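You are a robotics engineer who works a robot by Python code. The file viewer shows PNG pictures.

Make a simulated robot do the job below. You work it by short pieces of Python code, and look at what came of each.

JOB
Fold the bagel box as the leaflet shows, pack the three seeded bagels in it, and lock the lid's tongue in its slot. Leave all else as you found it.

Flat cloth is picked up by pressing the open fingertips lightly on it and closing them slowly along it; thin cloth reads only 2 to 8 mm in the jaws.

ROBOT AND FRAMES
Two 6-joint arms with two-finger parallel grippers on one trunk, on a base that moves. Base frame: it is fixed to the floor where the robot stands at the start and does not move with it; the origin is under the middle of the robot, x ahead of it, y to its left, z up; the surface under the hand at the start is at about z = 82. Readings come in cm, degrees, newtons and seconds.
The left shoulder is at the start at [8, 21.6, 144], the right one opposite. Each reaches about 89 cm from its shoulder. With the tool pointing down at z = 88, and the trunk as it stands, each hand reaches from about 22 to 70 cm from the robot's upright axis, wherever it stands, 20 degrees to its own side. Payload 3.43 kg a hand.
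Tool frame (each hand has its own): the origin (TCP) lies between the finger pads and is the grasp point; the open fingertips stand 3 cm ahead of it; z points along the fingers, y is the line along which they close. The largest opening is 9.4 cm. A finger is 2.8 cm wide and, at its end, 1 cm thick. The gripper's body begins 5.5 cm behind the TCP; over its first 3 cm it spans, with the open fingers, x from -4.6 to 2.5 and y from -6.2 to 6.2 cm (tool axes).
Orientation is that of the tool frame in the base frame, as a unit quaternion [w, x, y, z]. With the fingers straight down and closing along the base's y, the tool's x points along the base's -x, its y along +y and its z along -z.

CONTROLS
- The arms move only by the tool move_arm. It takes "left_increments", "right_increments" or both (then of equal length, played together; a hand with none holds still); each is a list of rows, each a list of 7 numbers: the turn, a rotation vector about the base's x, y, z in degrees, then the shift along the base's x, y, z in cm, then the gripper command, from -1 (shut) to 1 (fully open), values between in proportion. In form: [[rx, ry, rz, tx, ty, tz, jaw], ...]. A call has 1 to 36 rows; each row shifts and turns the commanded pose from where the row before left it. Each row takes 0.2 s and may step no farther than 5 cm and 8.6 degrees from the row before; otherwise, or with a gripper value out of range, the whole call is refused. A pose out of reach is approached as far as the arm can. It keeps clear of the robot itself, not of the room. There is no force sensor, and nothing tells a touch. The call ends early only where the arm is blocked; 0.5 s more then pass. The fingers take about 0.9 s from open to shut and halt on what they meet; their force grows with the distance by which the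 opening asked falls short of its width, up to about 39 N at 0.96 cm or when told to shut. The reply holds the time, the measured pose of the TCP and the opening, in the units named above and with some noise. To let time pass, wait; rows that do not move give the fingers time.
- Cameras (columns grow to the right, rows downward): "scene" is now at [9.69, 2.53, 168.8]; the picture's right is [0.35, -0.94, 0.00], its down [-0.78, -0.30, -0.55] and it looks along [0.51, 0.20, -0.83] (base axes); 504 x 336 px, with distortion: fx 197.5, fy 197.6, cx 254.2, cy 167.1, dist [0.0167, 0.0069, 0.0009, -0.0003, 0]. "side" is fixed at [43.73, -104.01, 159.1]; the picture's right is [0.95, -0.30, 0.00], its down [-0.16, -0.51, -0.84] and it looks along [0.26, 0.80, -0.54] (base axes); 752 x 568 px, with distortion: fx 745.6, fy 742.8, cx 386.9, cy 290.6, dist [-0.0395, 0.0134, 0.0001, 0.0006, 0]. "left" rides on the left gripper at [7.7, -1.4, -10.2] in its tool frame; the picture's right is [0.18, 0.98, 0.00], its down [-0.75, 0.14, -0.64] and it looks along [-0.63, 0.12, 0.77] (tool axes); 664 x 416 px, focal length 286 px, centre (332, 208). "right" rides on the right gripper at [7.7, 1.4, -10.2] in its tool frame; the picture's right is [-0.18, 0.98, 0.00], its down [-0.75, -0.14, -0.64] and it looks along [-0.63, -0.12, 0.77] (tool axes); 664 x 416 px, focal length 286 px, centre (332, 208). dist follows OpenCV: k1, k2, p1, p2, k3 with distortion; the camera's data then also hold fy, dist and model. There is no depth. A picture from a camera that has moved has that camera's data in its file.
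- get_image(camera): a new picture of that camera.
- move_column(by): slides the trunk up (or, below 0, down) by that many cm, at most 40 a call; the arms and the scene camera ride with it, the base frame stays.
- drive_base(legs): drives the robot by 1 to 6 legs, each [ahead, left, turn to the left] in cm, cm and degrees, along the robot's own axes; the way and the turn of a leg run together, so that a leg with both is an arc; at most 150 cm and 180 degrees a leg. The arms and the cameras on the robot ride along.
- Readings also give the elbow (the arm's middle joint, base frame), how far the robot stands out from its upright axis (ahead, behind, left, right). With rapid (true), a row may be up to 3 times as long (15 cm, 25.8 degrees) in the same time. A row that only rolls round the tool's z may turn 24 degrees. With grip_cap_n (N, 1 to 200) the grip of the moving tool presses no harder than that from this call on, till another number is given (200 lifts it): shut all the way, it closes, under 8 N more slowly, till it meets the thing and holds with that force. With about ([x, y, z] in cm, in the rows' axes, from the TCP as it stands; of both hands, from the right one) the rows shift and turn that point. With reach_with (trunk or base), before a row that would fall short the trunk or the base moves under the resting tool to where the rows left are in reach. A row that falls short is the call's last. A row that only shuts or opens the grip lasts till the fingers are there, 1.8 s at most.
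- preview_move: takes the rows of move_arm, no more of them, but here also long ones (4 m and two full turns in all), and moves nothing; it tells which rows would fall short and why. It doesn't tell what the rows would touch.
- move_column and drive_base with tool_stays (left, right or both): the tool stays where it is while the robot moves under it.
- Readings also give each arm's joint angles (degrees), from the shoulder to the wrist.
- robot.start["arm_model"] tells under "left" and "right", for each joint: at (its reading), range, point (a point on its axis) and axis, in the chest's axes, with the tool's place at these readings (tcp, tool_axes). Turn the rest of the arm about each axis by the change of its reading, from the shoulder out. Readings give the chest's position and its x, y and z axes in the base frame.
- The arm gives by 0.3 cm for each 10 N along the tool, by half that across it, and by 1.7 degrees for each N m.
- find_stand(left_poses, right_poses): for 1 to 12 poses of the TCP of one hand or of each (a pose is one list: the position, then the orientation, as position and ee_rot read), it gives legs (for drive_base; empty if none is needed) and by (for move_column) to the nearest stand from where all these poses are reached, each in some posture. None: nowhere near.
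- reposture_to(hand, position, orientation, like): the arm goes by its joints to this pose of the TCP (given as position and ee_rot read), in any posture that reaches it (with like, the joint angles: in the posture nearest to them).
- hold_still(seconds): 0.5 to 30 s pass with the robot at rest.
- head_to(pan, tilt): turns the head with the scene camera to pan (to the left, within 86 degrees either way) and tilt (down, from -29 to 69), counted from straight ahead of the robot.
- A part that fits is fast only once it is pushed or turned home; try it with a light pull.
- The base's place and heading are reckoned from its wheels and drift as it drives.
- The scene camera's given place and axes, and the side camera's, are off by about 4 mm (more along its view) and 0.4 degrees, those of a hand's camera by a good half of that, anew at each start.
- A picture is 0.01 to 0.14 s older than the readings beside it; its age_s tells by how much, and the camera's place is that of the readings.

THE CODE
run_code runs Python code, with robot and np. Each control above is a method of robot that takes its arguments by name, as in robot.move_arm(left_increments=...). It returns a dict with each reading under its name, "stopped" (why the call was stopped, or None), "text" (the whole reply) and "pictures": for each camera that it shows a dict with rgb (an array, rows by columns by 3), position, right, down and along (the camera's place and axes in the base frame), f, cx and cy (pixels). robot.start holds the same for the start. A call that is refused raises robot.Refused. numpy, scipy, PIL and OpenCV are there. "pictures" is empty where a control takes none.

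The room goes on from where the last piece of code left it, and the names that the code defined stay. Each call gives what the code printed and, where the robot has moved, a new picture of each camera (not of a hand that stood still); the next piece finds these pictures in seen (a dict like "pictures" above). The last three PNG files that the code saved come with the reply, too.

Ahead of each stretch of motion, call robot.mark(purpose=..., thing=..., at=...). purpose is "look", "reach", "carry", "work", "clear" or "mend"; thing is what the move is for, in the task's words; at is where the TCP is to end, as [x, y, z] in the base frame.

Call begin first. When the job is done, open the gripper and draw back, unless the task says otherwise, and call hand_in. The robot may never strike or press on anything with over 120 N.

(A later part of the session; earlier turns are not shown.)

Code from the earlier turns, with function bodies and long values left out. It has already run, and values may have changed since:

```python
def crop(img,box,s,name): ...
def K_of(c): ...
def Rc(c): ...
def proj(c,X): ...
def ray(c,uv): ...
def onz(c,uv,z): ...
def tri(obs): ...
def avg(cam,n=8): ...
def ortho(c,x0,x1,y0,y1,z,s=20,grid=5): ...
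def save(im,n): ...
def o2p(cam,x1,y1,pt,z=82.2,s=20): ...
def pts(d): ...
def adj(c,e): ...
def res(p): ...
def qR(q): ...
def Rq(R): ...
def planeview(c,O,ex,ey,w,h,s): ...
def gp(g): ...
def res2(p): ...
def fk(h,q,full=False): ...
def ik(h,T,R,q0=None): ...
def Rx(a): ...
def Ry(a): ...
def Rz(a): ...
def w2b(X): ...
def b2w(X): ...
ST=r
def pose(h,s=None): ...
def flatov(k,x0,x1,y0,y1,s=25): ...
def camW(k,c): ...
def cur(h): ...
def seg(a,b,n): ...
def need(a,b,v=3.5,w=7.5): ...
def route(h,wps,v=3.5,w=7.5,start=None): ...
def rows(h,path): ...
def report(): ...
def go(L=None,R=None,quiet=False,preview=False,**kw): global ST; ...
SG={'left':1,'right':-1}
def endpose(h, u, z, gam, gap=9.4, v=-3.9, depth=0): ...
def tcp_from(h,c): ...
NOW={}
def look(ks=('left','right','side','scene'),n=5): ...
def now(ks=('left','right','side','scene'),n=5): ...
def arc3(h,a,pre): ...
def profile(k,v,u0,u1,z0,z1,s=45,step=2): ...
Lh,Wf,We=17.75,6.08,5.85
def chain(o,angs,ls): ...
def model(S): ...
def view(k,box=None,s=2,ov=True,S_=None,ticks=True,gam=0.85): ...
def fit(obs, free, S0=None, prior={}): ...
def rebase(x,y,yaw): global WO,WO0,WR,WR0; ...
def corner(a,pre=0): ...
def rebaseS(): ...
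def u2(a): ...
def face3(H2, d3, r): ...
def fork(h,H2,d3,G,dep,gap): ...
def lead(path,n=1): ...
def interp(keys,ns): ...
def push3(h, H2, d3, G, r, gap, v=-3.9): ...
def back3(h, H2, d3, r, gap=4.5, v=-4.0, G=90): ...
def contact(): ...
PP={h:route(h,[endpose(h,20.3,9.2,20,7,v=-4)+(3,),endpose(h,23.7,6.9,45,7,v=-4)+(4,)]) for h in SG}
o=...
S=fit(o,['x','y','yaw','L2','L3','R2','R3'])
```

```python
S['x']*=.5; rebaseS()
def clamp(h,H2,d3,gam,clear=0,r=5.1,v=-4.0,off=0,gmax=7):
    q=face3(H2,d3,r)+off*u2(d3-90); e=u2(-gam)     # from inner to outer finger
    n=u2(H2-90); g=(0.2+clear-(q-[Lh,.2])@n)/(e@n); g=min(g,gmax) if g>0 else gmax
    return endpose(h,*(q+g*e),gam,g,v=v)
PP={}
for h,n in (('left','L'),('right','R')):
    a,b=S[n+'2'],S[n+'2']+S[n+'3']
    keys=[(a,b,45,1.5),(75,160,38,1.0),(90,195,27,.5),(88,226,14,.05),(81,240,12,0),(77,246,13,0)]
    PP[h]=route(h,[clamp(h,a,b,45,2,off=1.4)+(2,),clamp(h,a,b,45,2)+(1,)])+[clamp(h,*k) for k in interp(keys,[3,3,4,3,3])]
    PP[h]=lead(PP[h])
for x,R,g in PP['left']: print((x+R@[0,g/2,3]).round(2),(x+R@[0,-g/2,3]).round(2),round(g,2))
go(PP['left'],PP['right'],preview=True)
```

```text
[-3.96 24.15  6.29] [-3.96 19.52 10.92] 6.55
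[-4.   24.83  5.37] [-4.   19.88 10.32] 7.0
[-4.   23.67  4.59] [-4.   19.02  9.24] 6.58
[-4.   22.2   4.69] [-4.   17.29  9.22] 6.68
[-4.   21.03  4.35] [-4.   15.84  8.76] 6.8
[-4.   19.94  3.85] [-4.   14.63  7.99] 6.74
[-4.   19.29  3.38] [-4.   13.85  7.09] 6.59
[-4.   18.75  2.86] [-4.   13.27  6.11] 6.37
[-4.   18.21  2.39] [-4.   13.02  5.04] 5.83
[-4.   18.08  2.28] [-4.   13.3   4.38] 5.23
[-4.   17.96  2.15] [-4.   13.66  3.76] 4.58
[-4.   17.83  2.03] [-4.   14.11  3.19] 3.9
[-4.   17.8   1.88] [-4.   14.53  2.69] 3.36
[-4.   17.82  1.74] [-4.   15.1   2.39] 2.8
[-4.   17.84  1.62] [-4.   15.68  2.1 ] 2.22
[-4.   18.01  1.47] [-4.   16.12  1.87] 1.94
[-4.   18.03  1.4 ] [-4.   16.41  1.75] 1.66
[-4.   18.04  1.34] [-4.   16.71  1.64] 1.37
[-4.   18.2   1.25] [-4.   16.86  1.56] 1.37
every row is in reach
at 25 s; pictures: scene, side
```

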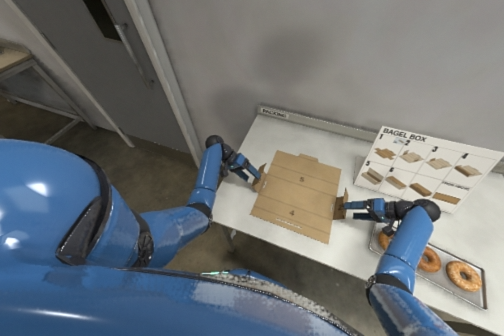

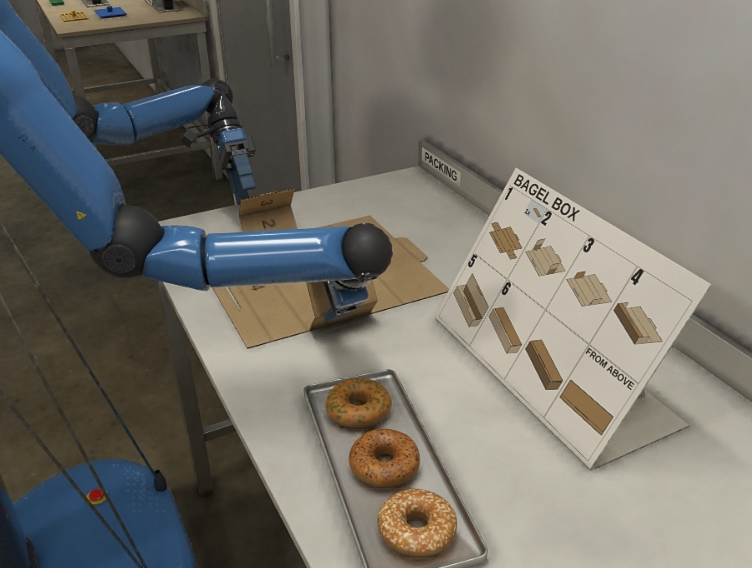

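```python
def inner(h,q,gam,g,v=-4.0): return endpose(h,*(np.array(q)+g*u2(-gam)),gam,g,v=v)
gaps=[7,7,7,7,7,7,6.4,5.9,5.3,4.65,3.95,3.4,2.85,2.3,1.95,1.55,1.55]
PP={}
for h,n in (('left','L'),('right','R')):
    a,b=S[n+'2'],S[n+'2']+S[n+'3']
    keys=[(a,b,45),(75,160,38),(90,195,27),(88,226,14),(81,240,12),(77,244.3,13)]
    ks=interp(keys,[3,3,4,3,2]); gs=[7,7,7,7,7,6.5,5.9,5.3,4.65,3.95,3.4,2.85,2.3,1.9,1.55]
    PP[h]=route(h,[inner(h,face3(a,b,5.0)+1.4*u2(b-90),45,7)+(2,),inner(h,face3(a,b,5.05),45,7)+(1,)])+[inner(h,face3(k[0],k[1],5.1),k[2],g) for k,g in zip(ks,gs)]
    PP[h]=lead(PP[h])
robot.mark(purpose='work',thing='inner end panels (step 3)',at=list(w2b(PP['left'][-1][0])))
go(PP['left'],PP['right'])
now(); S.update(L2=77,R2=77,L3=167.3,R3=167.3)
save(view('left',(250,60,430,220),7),'a.png'); save(view('right',(230,60,410,220),7),'b.png'); save(view('side',(200,170,420,370),5),'c.png')
```

```text
t 29.7 chest [10.7, 12.63, 144.0]
left at [-3.91 18.03  4.48] err [ 0.09 -0.13  0.11] rot err [-0.  -0.2  0.3] gap 1.6 / 1.55 q [-1.0, 15.0, 0.0, 75.3, 12.9, -90.0, 0.6]
right at [ -4.13 -18.02   4.55] err [-0.13  0.13  0.18] rot err [0.  0.2 0.1] gap 2.95 / 1.55 q [3.7, 14.3, 0.0, 76.6, 13.0, -91.6, -2.9]
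left tcp [-3.92 17.98  4.41] err [ 0.08 -0.18  0.04] rot [ 0.09 -0.18  0.15] tip+y [-3.91 18.09  1.31] tip-y [-3.91 16.53  1.67]
right tcp [ -4.05 -17.92   4.47] err [-0.05  0.24  0.1 ] rot [ 0.02 -0.1  -0.01] tip+y [ -4.05 -15.81   1.88] tip-y [ -4.05 -18.68   1.21]
at 30 s; pictures: scene, right, left, side, a.png, b.png, c.png
```

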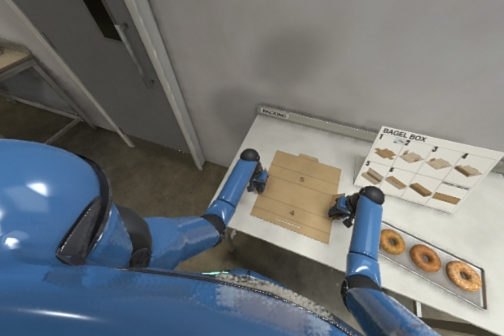

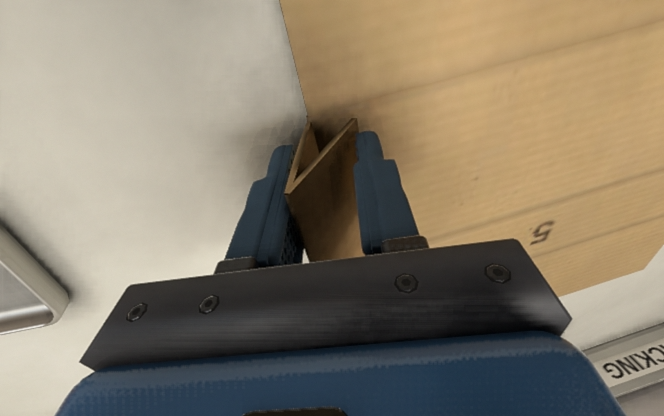

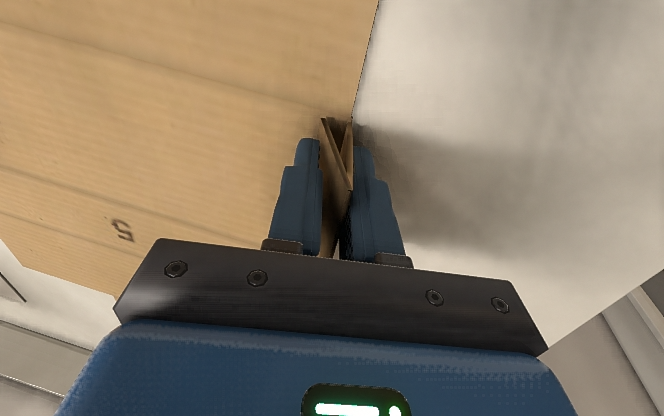

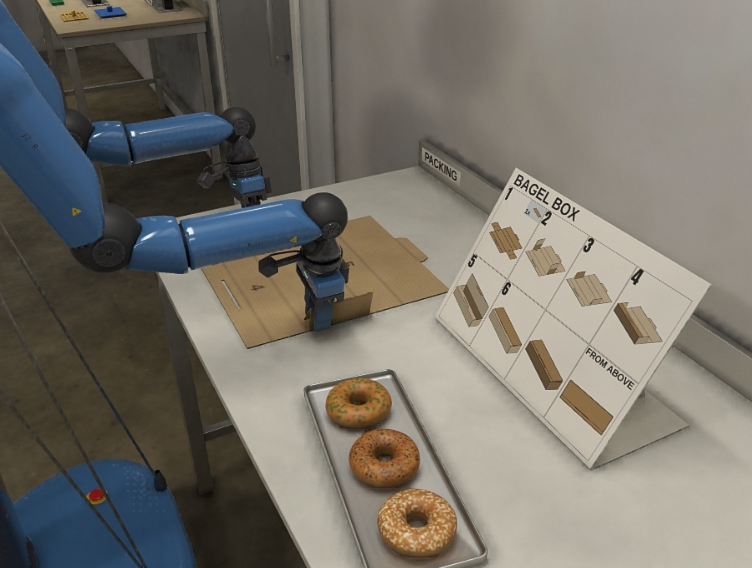

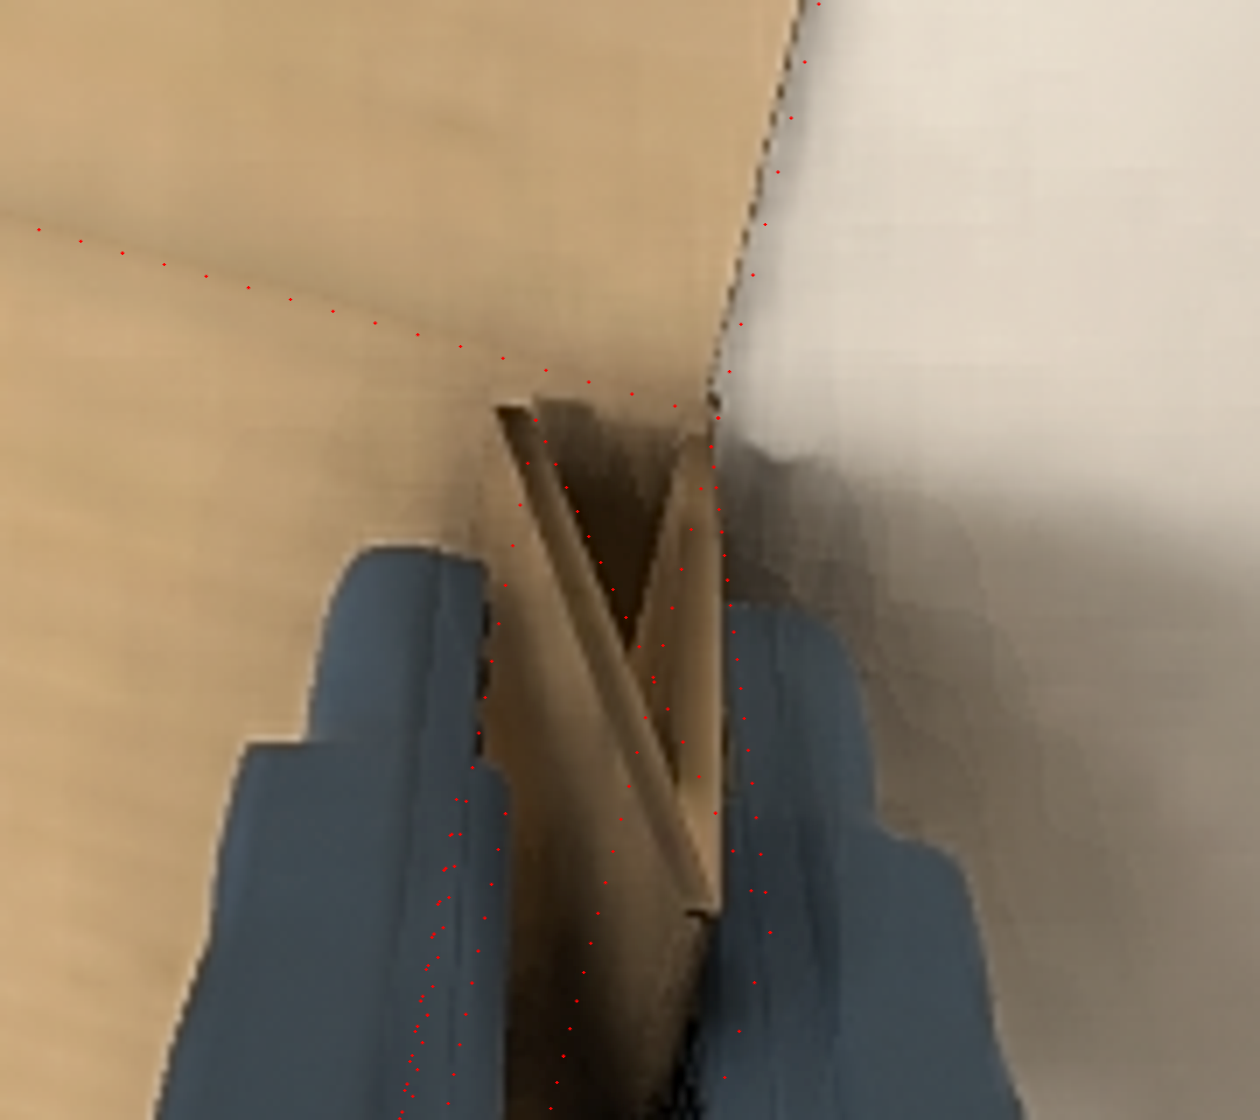

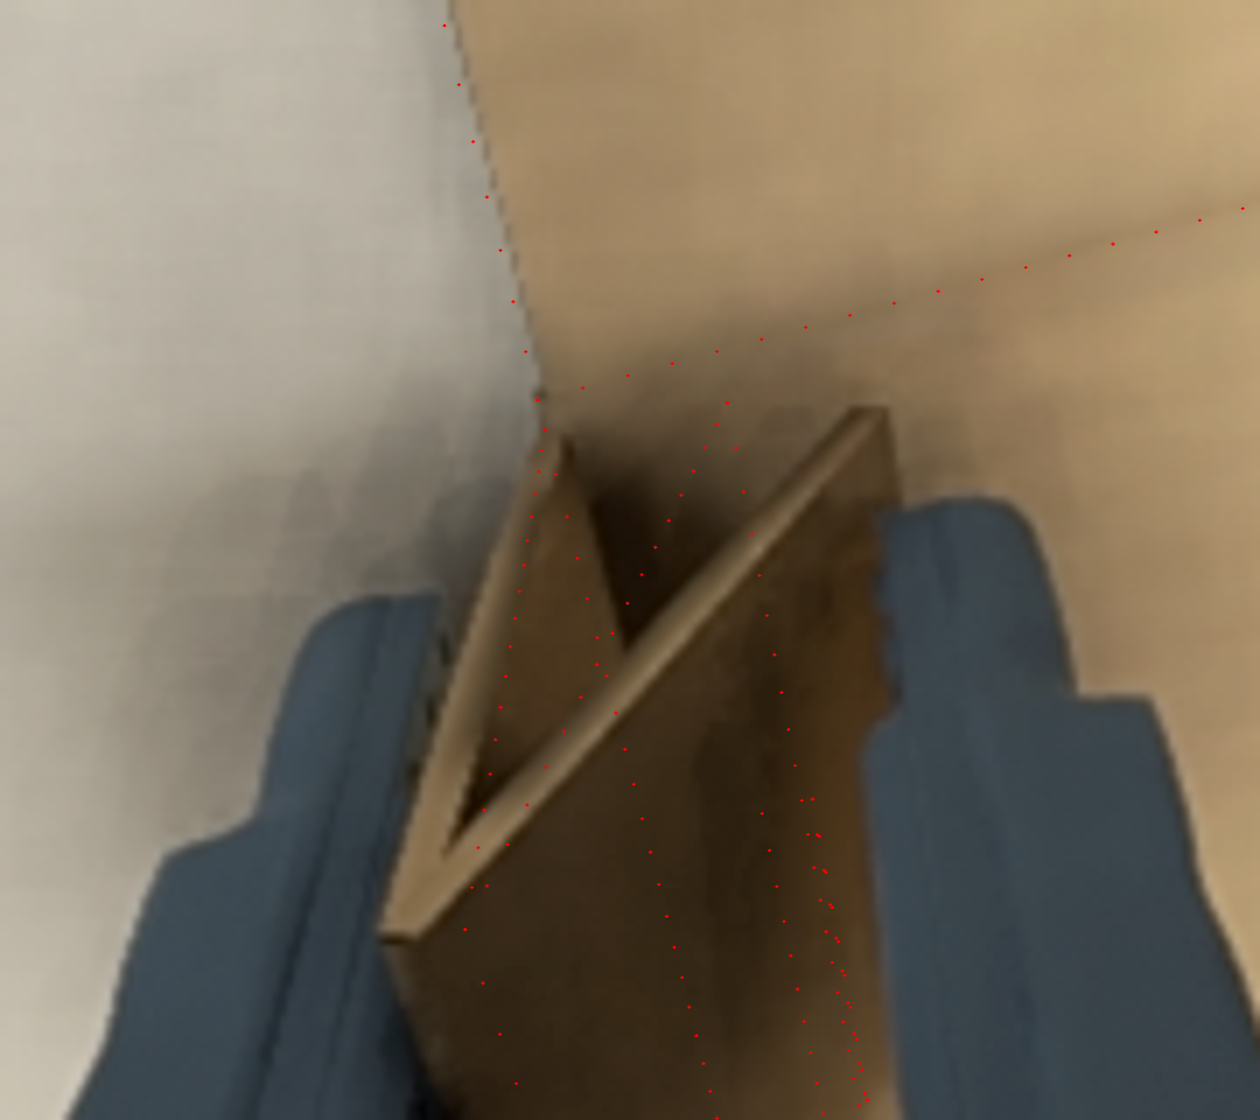

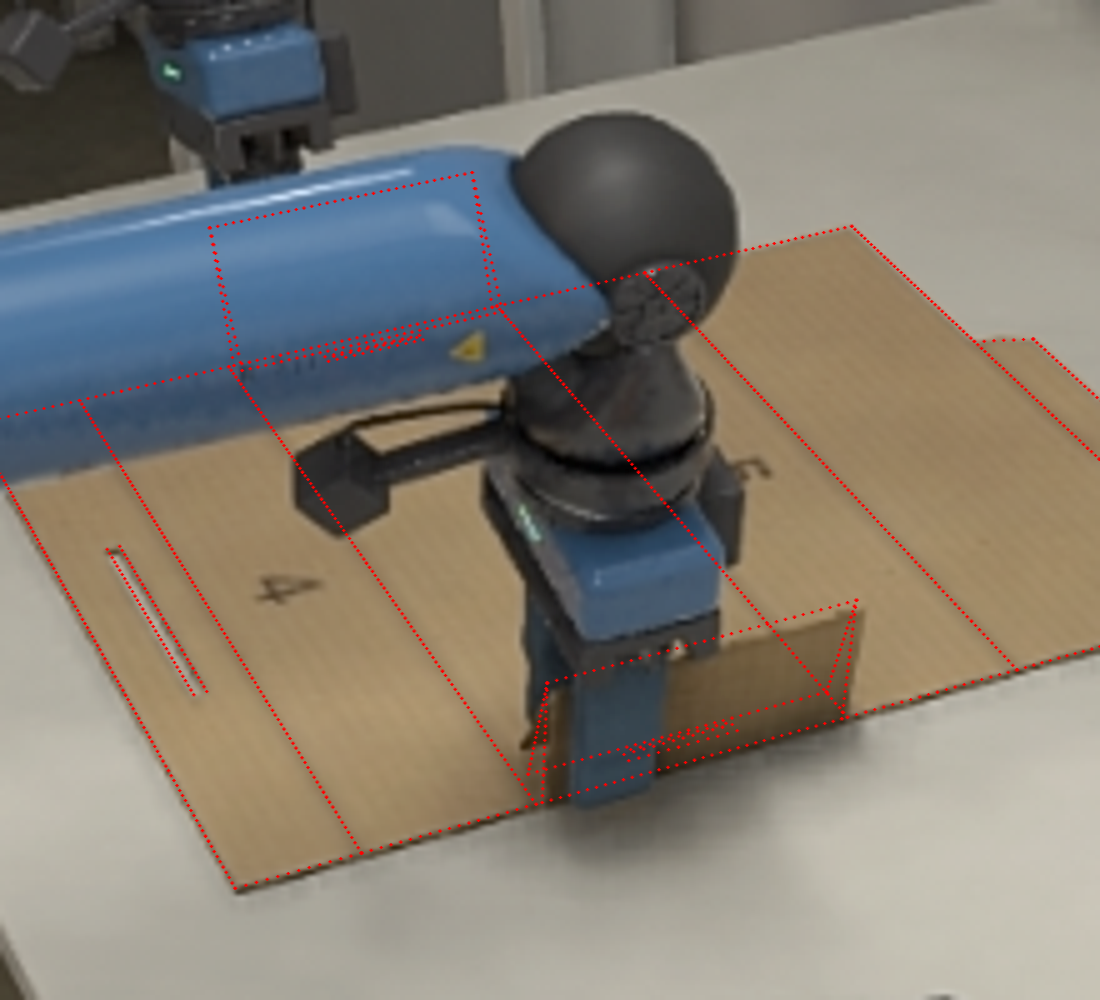

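```python
ST=robot.hold_still(seconds=0.5); report(); now()
def prof2(): return np.hstack([profile('left',-5.85,21,14,-1,8,100,1),profile('right',-5.85,-14,-21,-1,8,100,1)])
save(prof2(),'a.png')
```

```text
left at [-3.89 18.02  4.48] err [ 0.11 -0.14  0.11] rot err [-0.  -0.2  0.3] gap 1.6 / 1.55 q [-1.0, 15.0, 0.0, 75.3, 12.9, -90.0, 0.6]
right at [ -4.13 -18.03   4.5 ] err [-0.13  0.12  0.13] rot err [0.1 0.1 0.1] gap 1.57 / 1.55 q [3.7, 14.2, 0.0, 76.6, 13.1, -91.5, -2.9]
left tcp [-3.9  17.98  4.41] err [ 0.1  -0.18  0.04] rot [ 0.11 -0.18  0.14] tip+y [-3.89 18.09  1.31] tip-y [-3.89 16.53  1.67]
right tcp [ -4.1  -18.06   4.46] err [-0.1   0.1   0.08] rot [ 0.05 -0.07 -0.06] tip+y [ -4.09 -16.62   1.71] tip-y [ -4.09 -18.14   1.36]
at 30 s; pictures: scene, right, side, a.png
```

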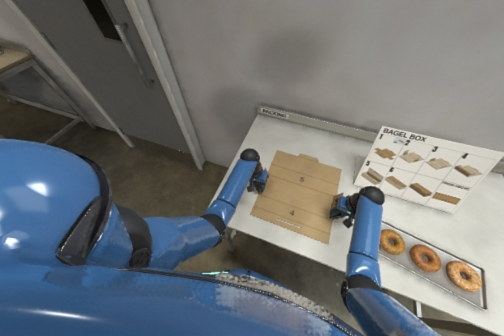

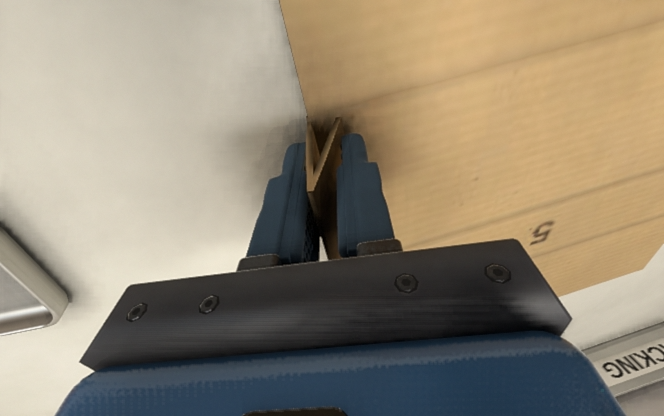

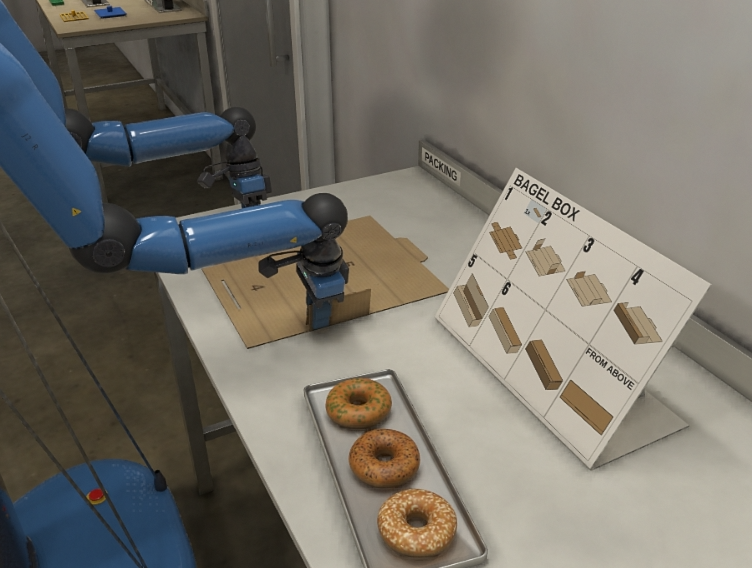

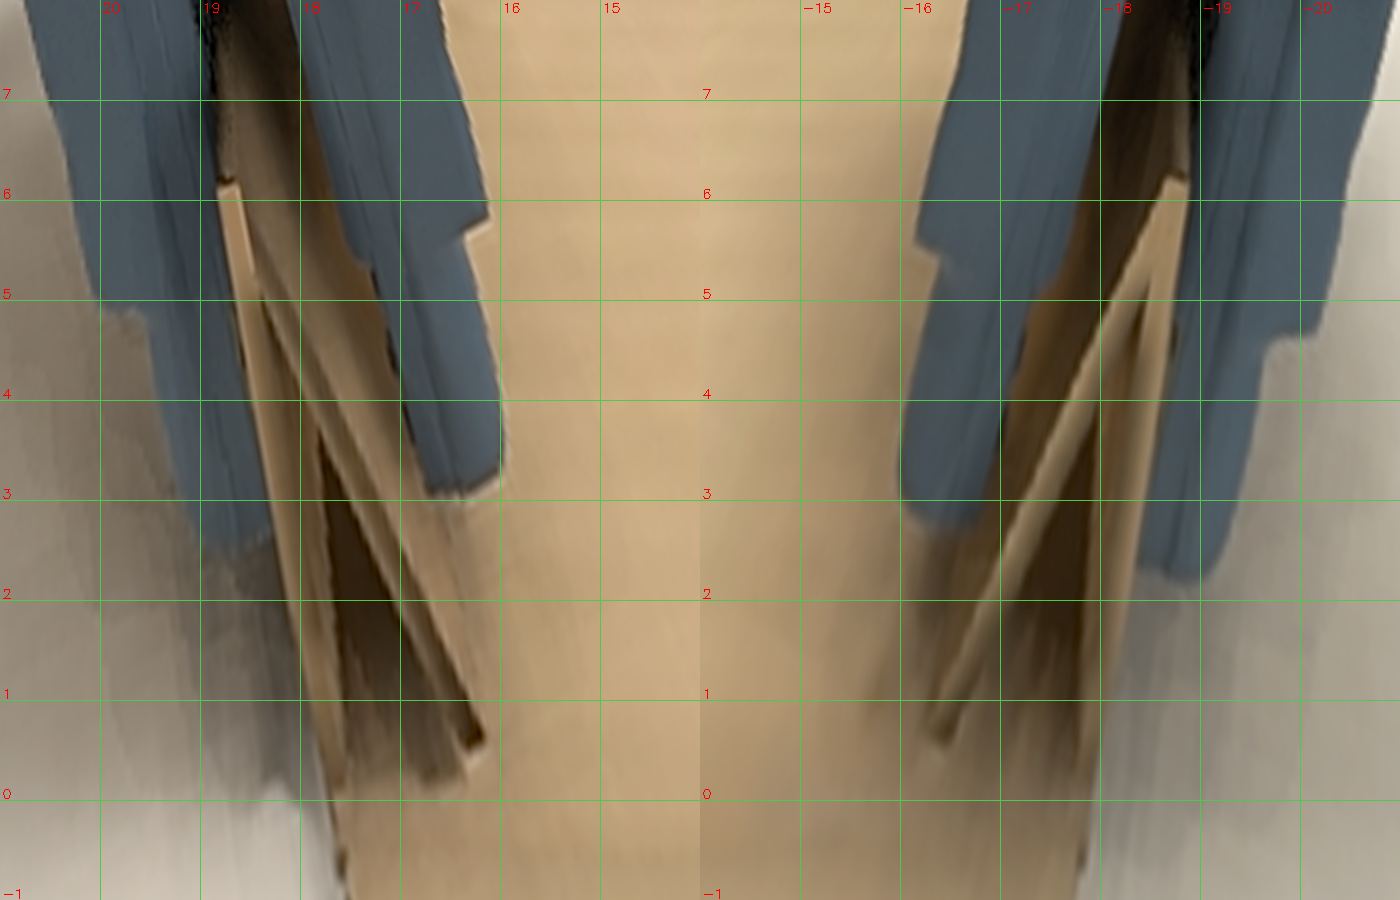

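```python
S.update(x=0,y=-0.125,yaw=0); rebaseS()
PP={h:route(h,[endpose(h,18.12,1.25,9,1.22,v=-4)+(3,),endpose(h,18.12,1.25,9,1.22,v=-4)+(2,)]) for h in SG}
PP={h:[(x,R,1.22) for x,R,g in PP[h]] for h in PP}
robot.mark(purpose='work',thing='tabs of the end walls (step 3)',at=list(w2b(PP['left'][-1][0])))
go(PP['left'],PP['right']); now(); save(prof2(),'a.png')
```

```text
t 31.2 chest [10.56, 12.72, 143.98]
left at [-4.09 17.77  4.52] err [-0.09 -0.22  0.21] rot err [-0.4 -0.1  0.3] gap 1.59 / 1.22 q [-3.0, 15.1, 0.0, 75.6, 9.4, -90.3, 2.7]
right at [ -4.14 -17.85   4.51] err [-0.14  0.14  0.2 ] rot err [ 0.9 -0.3 -0.2] gap 1.49 / 1.22 q [2.2, 14.1, 0.0, 77.1, 9.8, -91.3, -1.3]
left tcp [-3.98 17.91  4.4 ] err [ 0.02 -0.07  0.09] rot [-0.33 -0.1   0.24] tip+y [-3.98 18.21  1.31] tip-y [-3.97 16.64  1.57]
right tcp [ -4.08 -17.82   4.39] err [-0.08  0.16  0.08] rot [ 0.82 -0.31 -0.21] tip+y [ -4.06 -16.58   1.56] tip-y [ -4.06 -18.04   1.31]
at 31 s; pictures: scene, right, left, side, a.png
```

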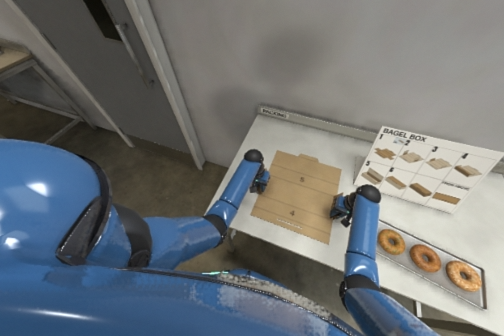

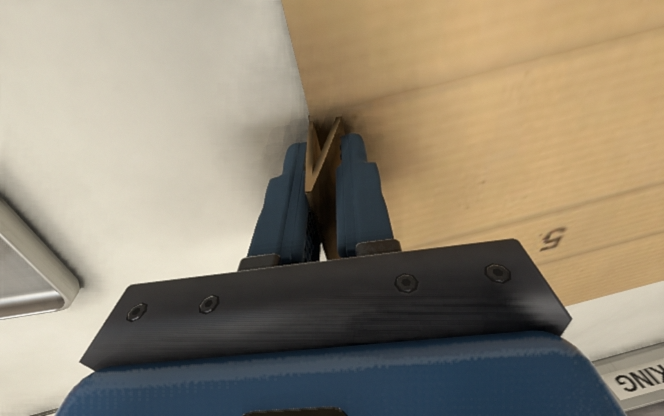

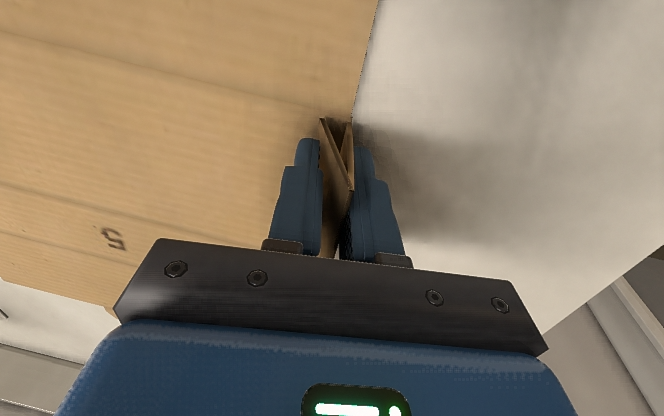

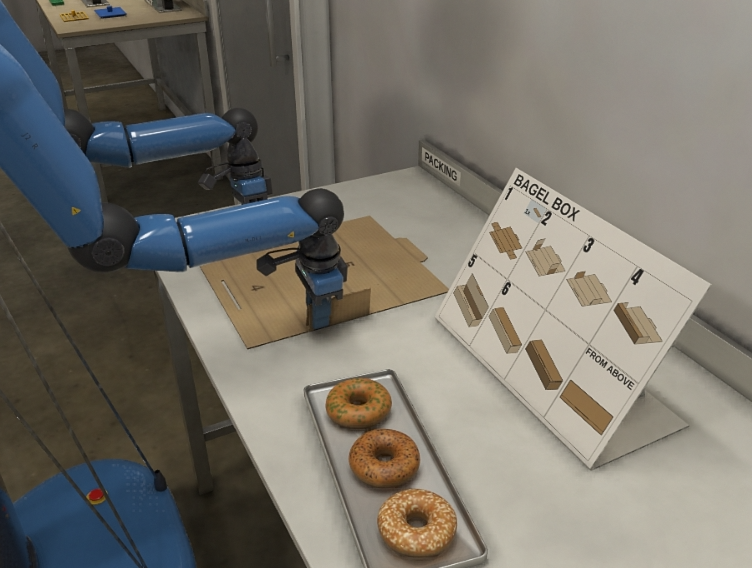

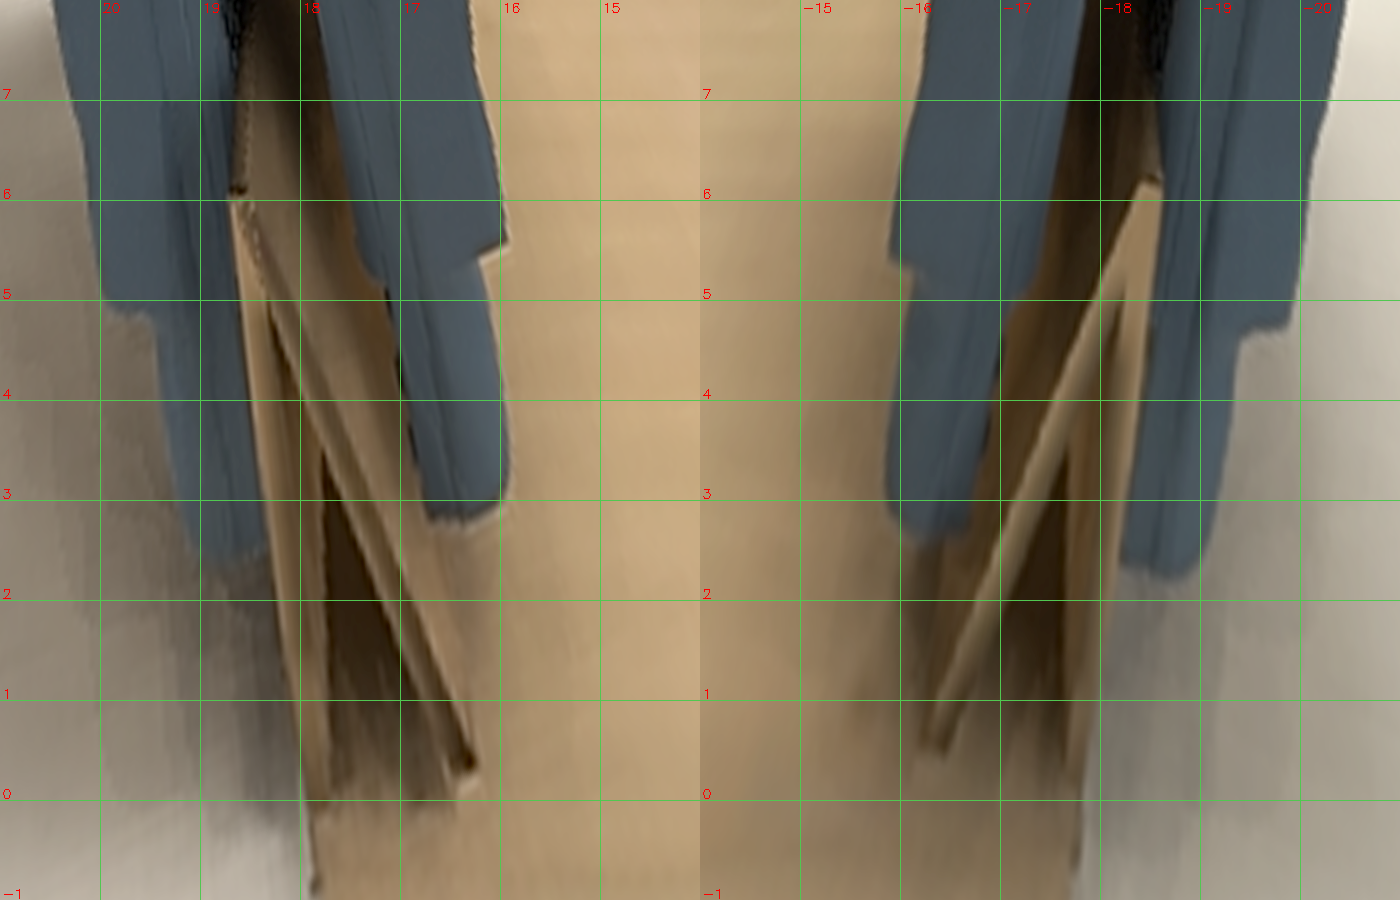

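```python
robot.mark(purpose='work',thing='tabs of the end walls (check that they hold)',at=list(w2b(cur('left')[0])))
PP={h:[(cur(h)[0],cur(h)[1],2.5)]*2 for h in SG}
go(PP['left'],PP['right']); now(); save(prof2(),'a.png')
```

```text
t 32.2 chest [10.65, 12.67, 143.88]
left at [-4.12 17.68  4.35] err [-0.12 -0.3   0.04] rot err [-0.1  0.1  0.3] gap 2.46 / 2.5 q [-3.1, 15.2, 0.0, 75.5, 9.1, -90.3, 2.9]
right at [ -4.11 -17.82   4.44] err [-0.11  0.17  0.13] rot err [ 0.2  0.  -0.1] gap 2.54 / 2.5 q [1.9, 14.1, 0.0, 77.0, 9.2, -91.4, -1.0]
left tcp [-4.04 17.79  4.27] err [-0.04 -0.2  -0.03] rot [0.02 0.28 0.17] tip+y [-4.05 18.54  1.12] tip-y [-4.04 16.11  1.5 ]
right tcp [ -3.93 -17.85   4.39] err [0.07 0.14 0.08] rot [ 0.15 -0.17 -0.04] tip+y [ -3.92 -16.11   1.63] tip-y [ -3.92 -18.62   1.22]
at 32 s; pictures: scene, right, left, side, a.png
```

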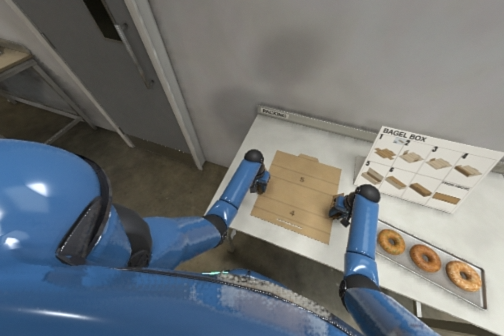

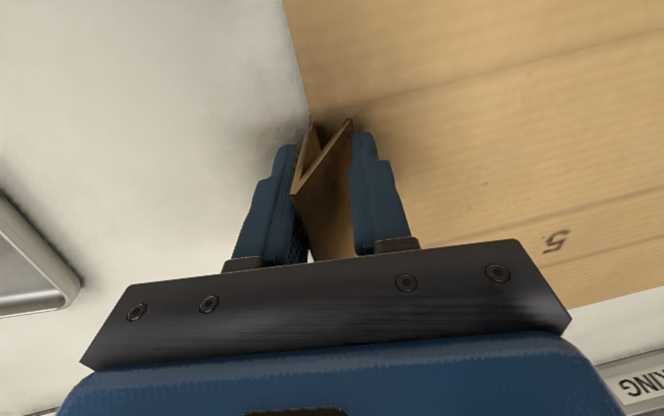

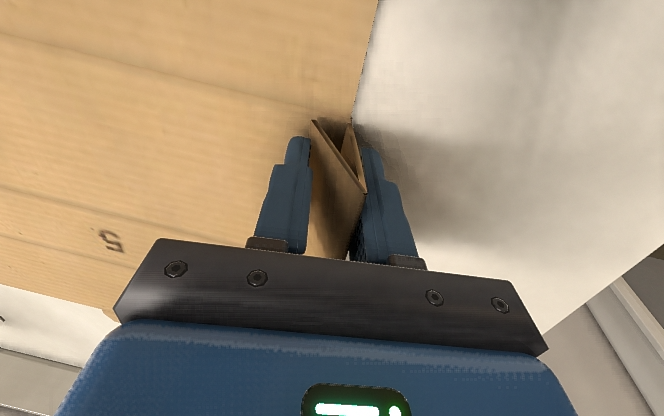

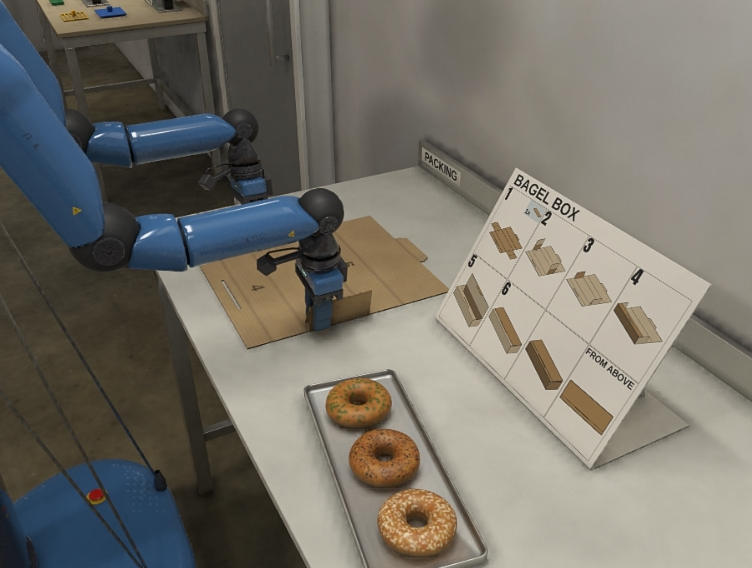

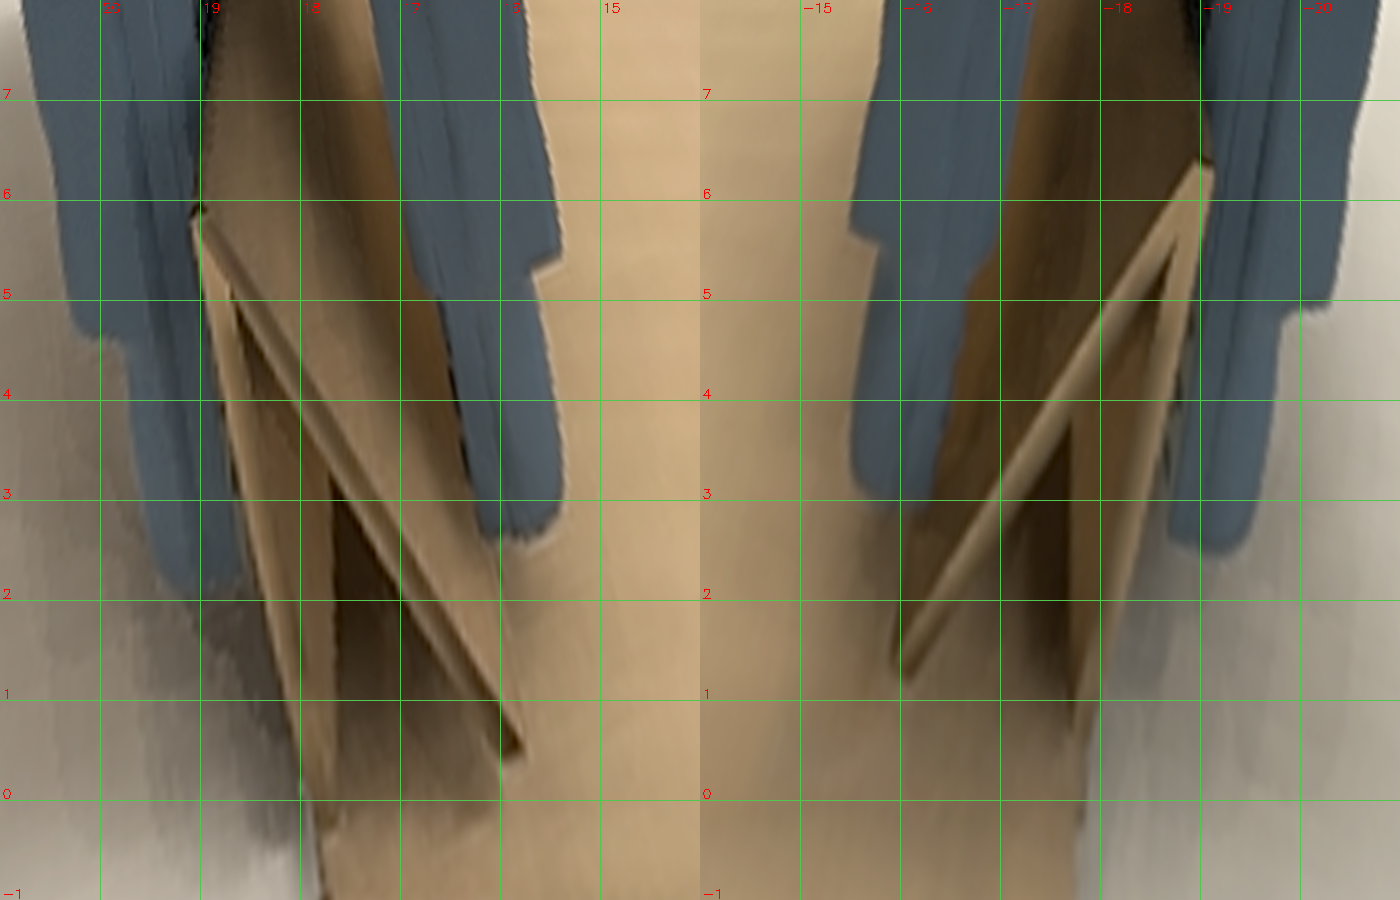

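```python
PP={}
for h in SG:
    e=endpose(h,18.27,1.38,15,1.27,v=-4); a=cur(h)
    PP[h]=seg(a,(e[0],e[1],2.5),2)+[e]
robot.mark(purpose='work',thing='tabs of the end walls (step 3)',at=list(w2b(PP['left'][-1][0])))
go(PP['left'],PP['right']); now(); save(prof2(),'a.png')
```

```text
t 33.9 chest [10.68, 12.68, 143.89]
left at [-3.98 18.39  4.48] err [ 0.02 -0.04  0.04] rot err [0.3 0.1 0.1] gap 1.29 / 1.27 q [0.1, 15.3, 0.0, 74.7, 14.8, -90.2, -0.4]
right at [ -4.02 -18.38   4.65] err [-0.02  0.05  0.21] rot err [ 0.2 -0.3  0.1] gap 1.31 / 1.27 q [5.3, 14.3, 0.0, 76.3, 15.2, -91.5, -4.5]
left tcp [-4.   18.31  4.46] err [ 0.   -0.12  0.02] rot [0.24 0.05 0.09] tip+y [-4.   18.17  1.39] tip-y [-4.   16.92  1.72]
right tcp [ -4.02 -18.34   4.5 ] err [-0.02  0.09  0.05] rot [ 0.31 -0.3  -0.08] tip+y [ -4.01 -16.92   1.78] tip-y [ -4.01 -18.18   1.43]
at 34 s; pictures: scene, right, left, side, a.png
```

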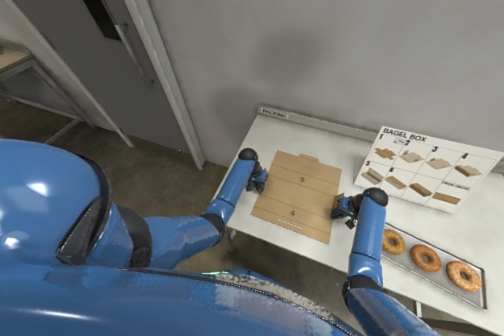

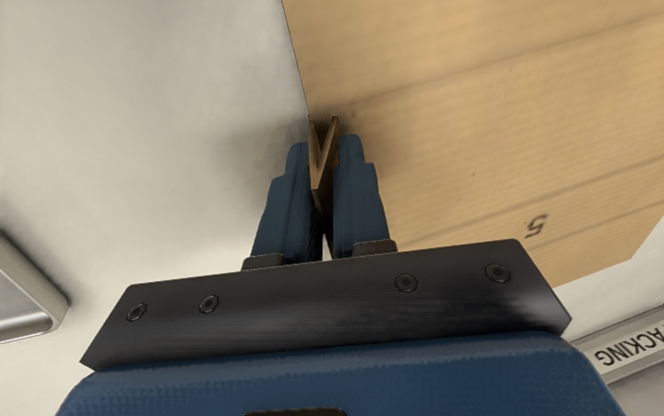

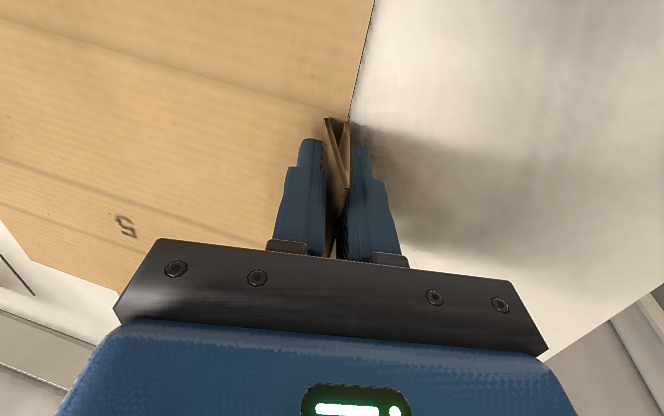

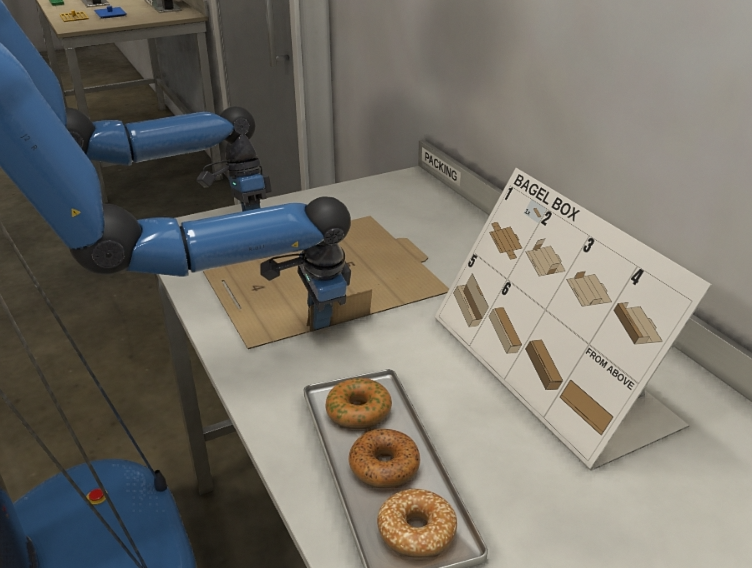

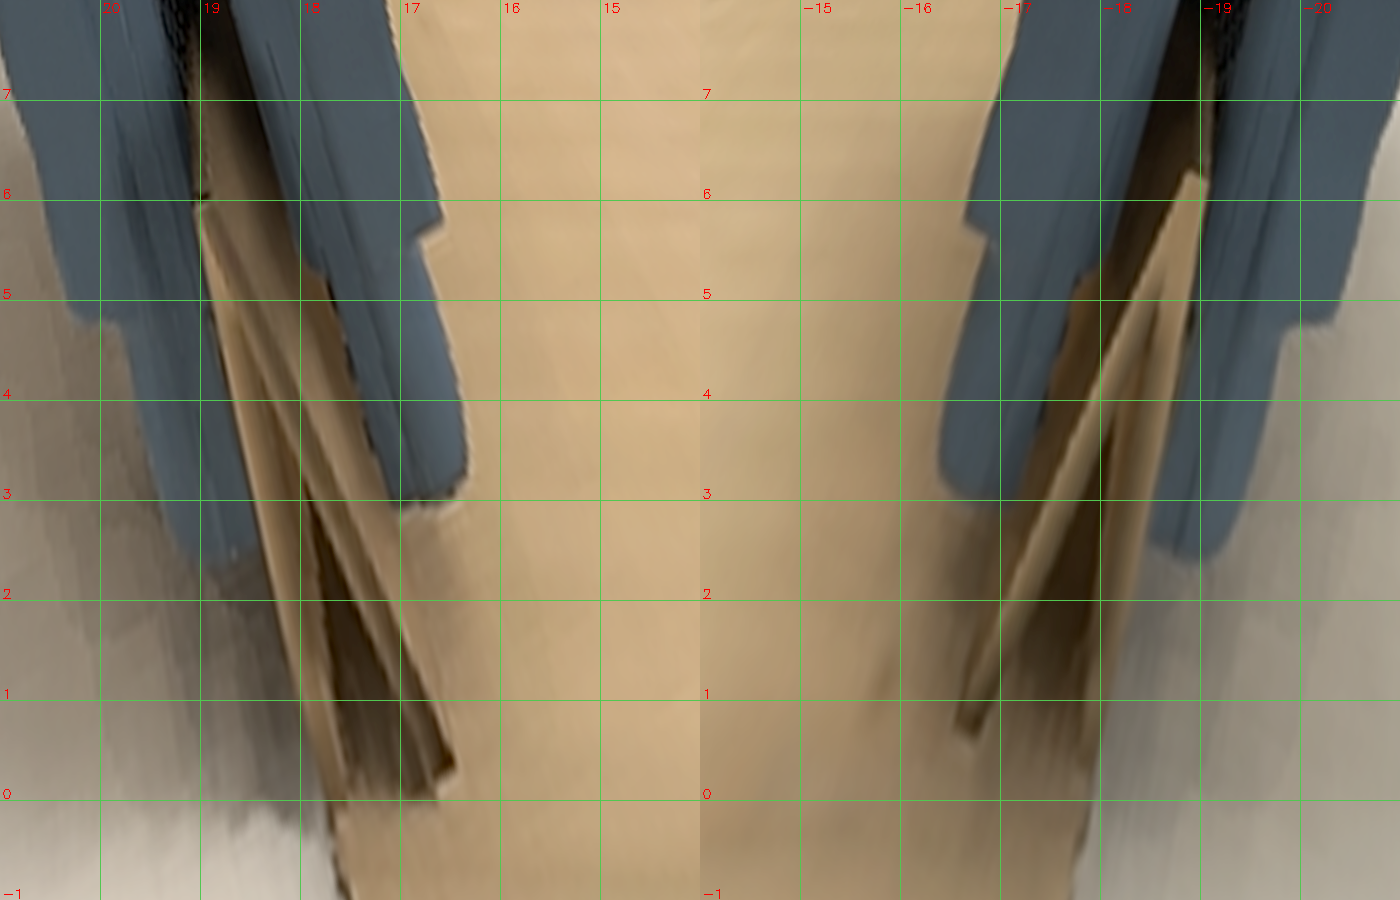

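```python
def rotabout(ps,P,Rm): return (np.array(P)+Rm@(ps[0]-np.array(P)),Rm@ps[1],ps[2])
PP={h:[rotabout(cur(h),[0,SG[h]*17.75-.1,.1],Rx(SG[h]*a)) for a in (3,6,9)] for h in SG}
robot.mark(purpose='work',thing='tabs of the end walls (step 3)',at=list(w2b(PP['left'][-1][0])))
go(PP['left'],PP['right']); now(); save(prof2(),'a.png')
```

```text
t 35.0 chest [10.68, 12.68, 143.89]
left at [-4.02 17.63  4.46] err [-0.02 -0.12 -0.05] rot err [ 0.3 -0.   0.2] gap 1.38 / 1.27 q [-4.8, 15.2, 0.0, 76.1, 5.7, -90.8, 4.6]
right at [ -4.22 -17.83   4.7 ] err [-0.22 -0.08  0.22] rot err [ 0.2 -0.3 -0.1] gap 1.36 / 1.27 q [0.3, 13.7, 0.0, 78.1, 6.2, -91.5, 0.4]
left tcp [-4.02 17.72  4.47] err [-0.02 -0.02 -0.04] rot [0.37 0.02 0.24] tip+y [-4.03 18.12  1.42] tip-y [-4.02 16.74  1.55]
right tcp [ -4.05 -17.68   4.54] err [-0.05  0.07  0.06] rot [ 0.21 -0.5  -0.18] tip+y [ -4.02 -16.68   1.63] tip-y [ -4.02 -18.03   1.48]
at 35 s; pictures: scene, right, left, side, a.png
```

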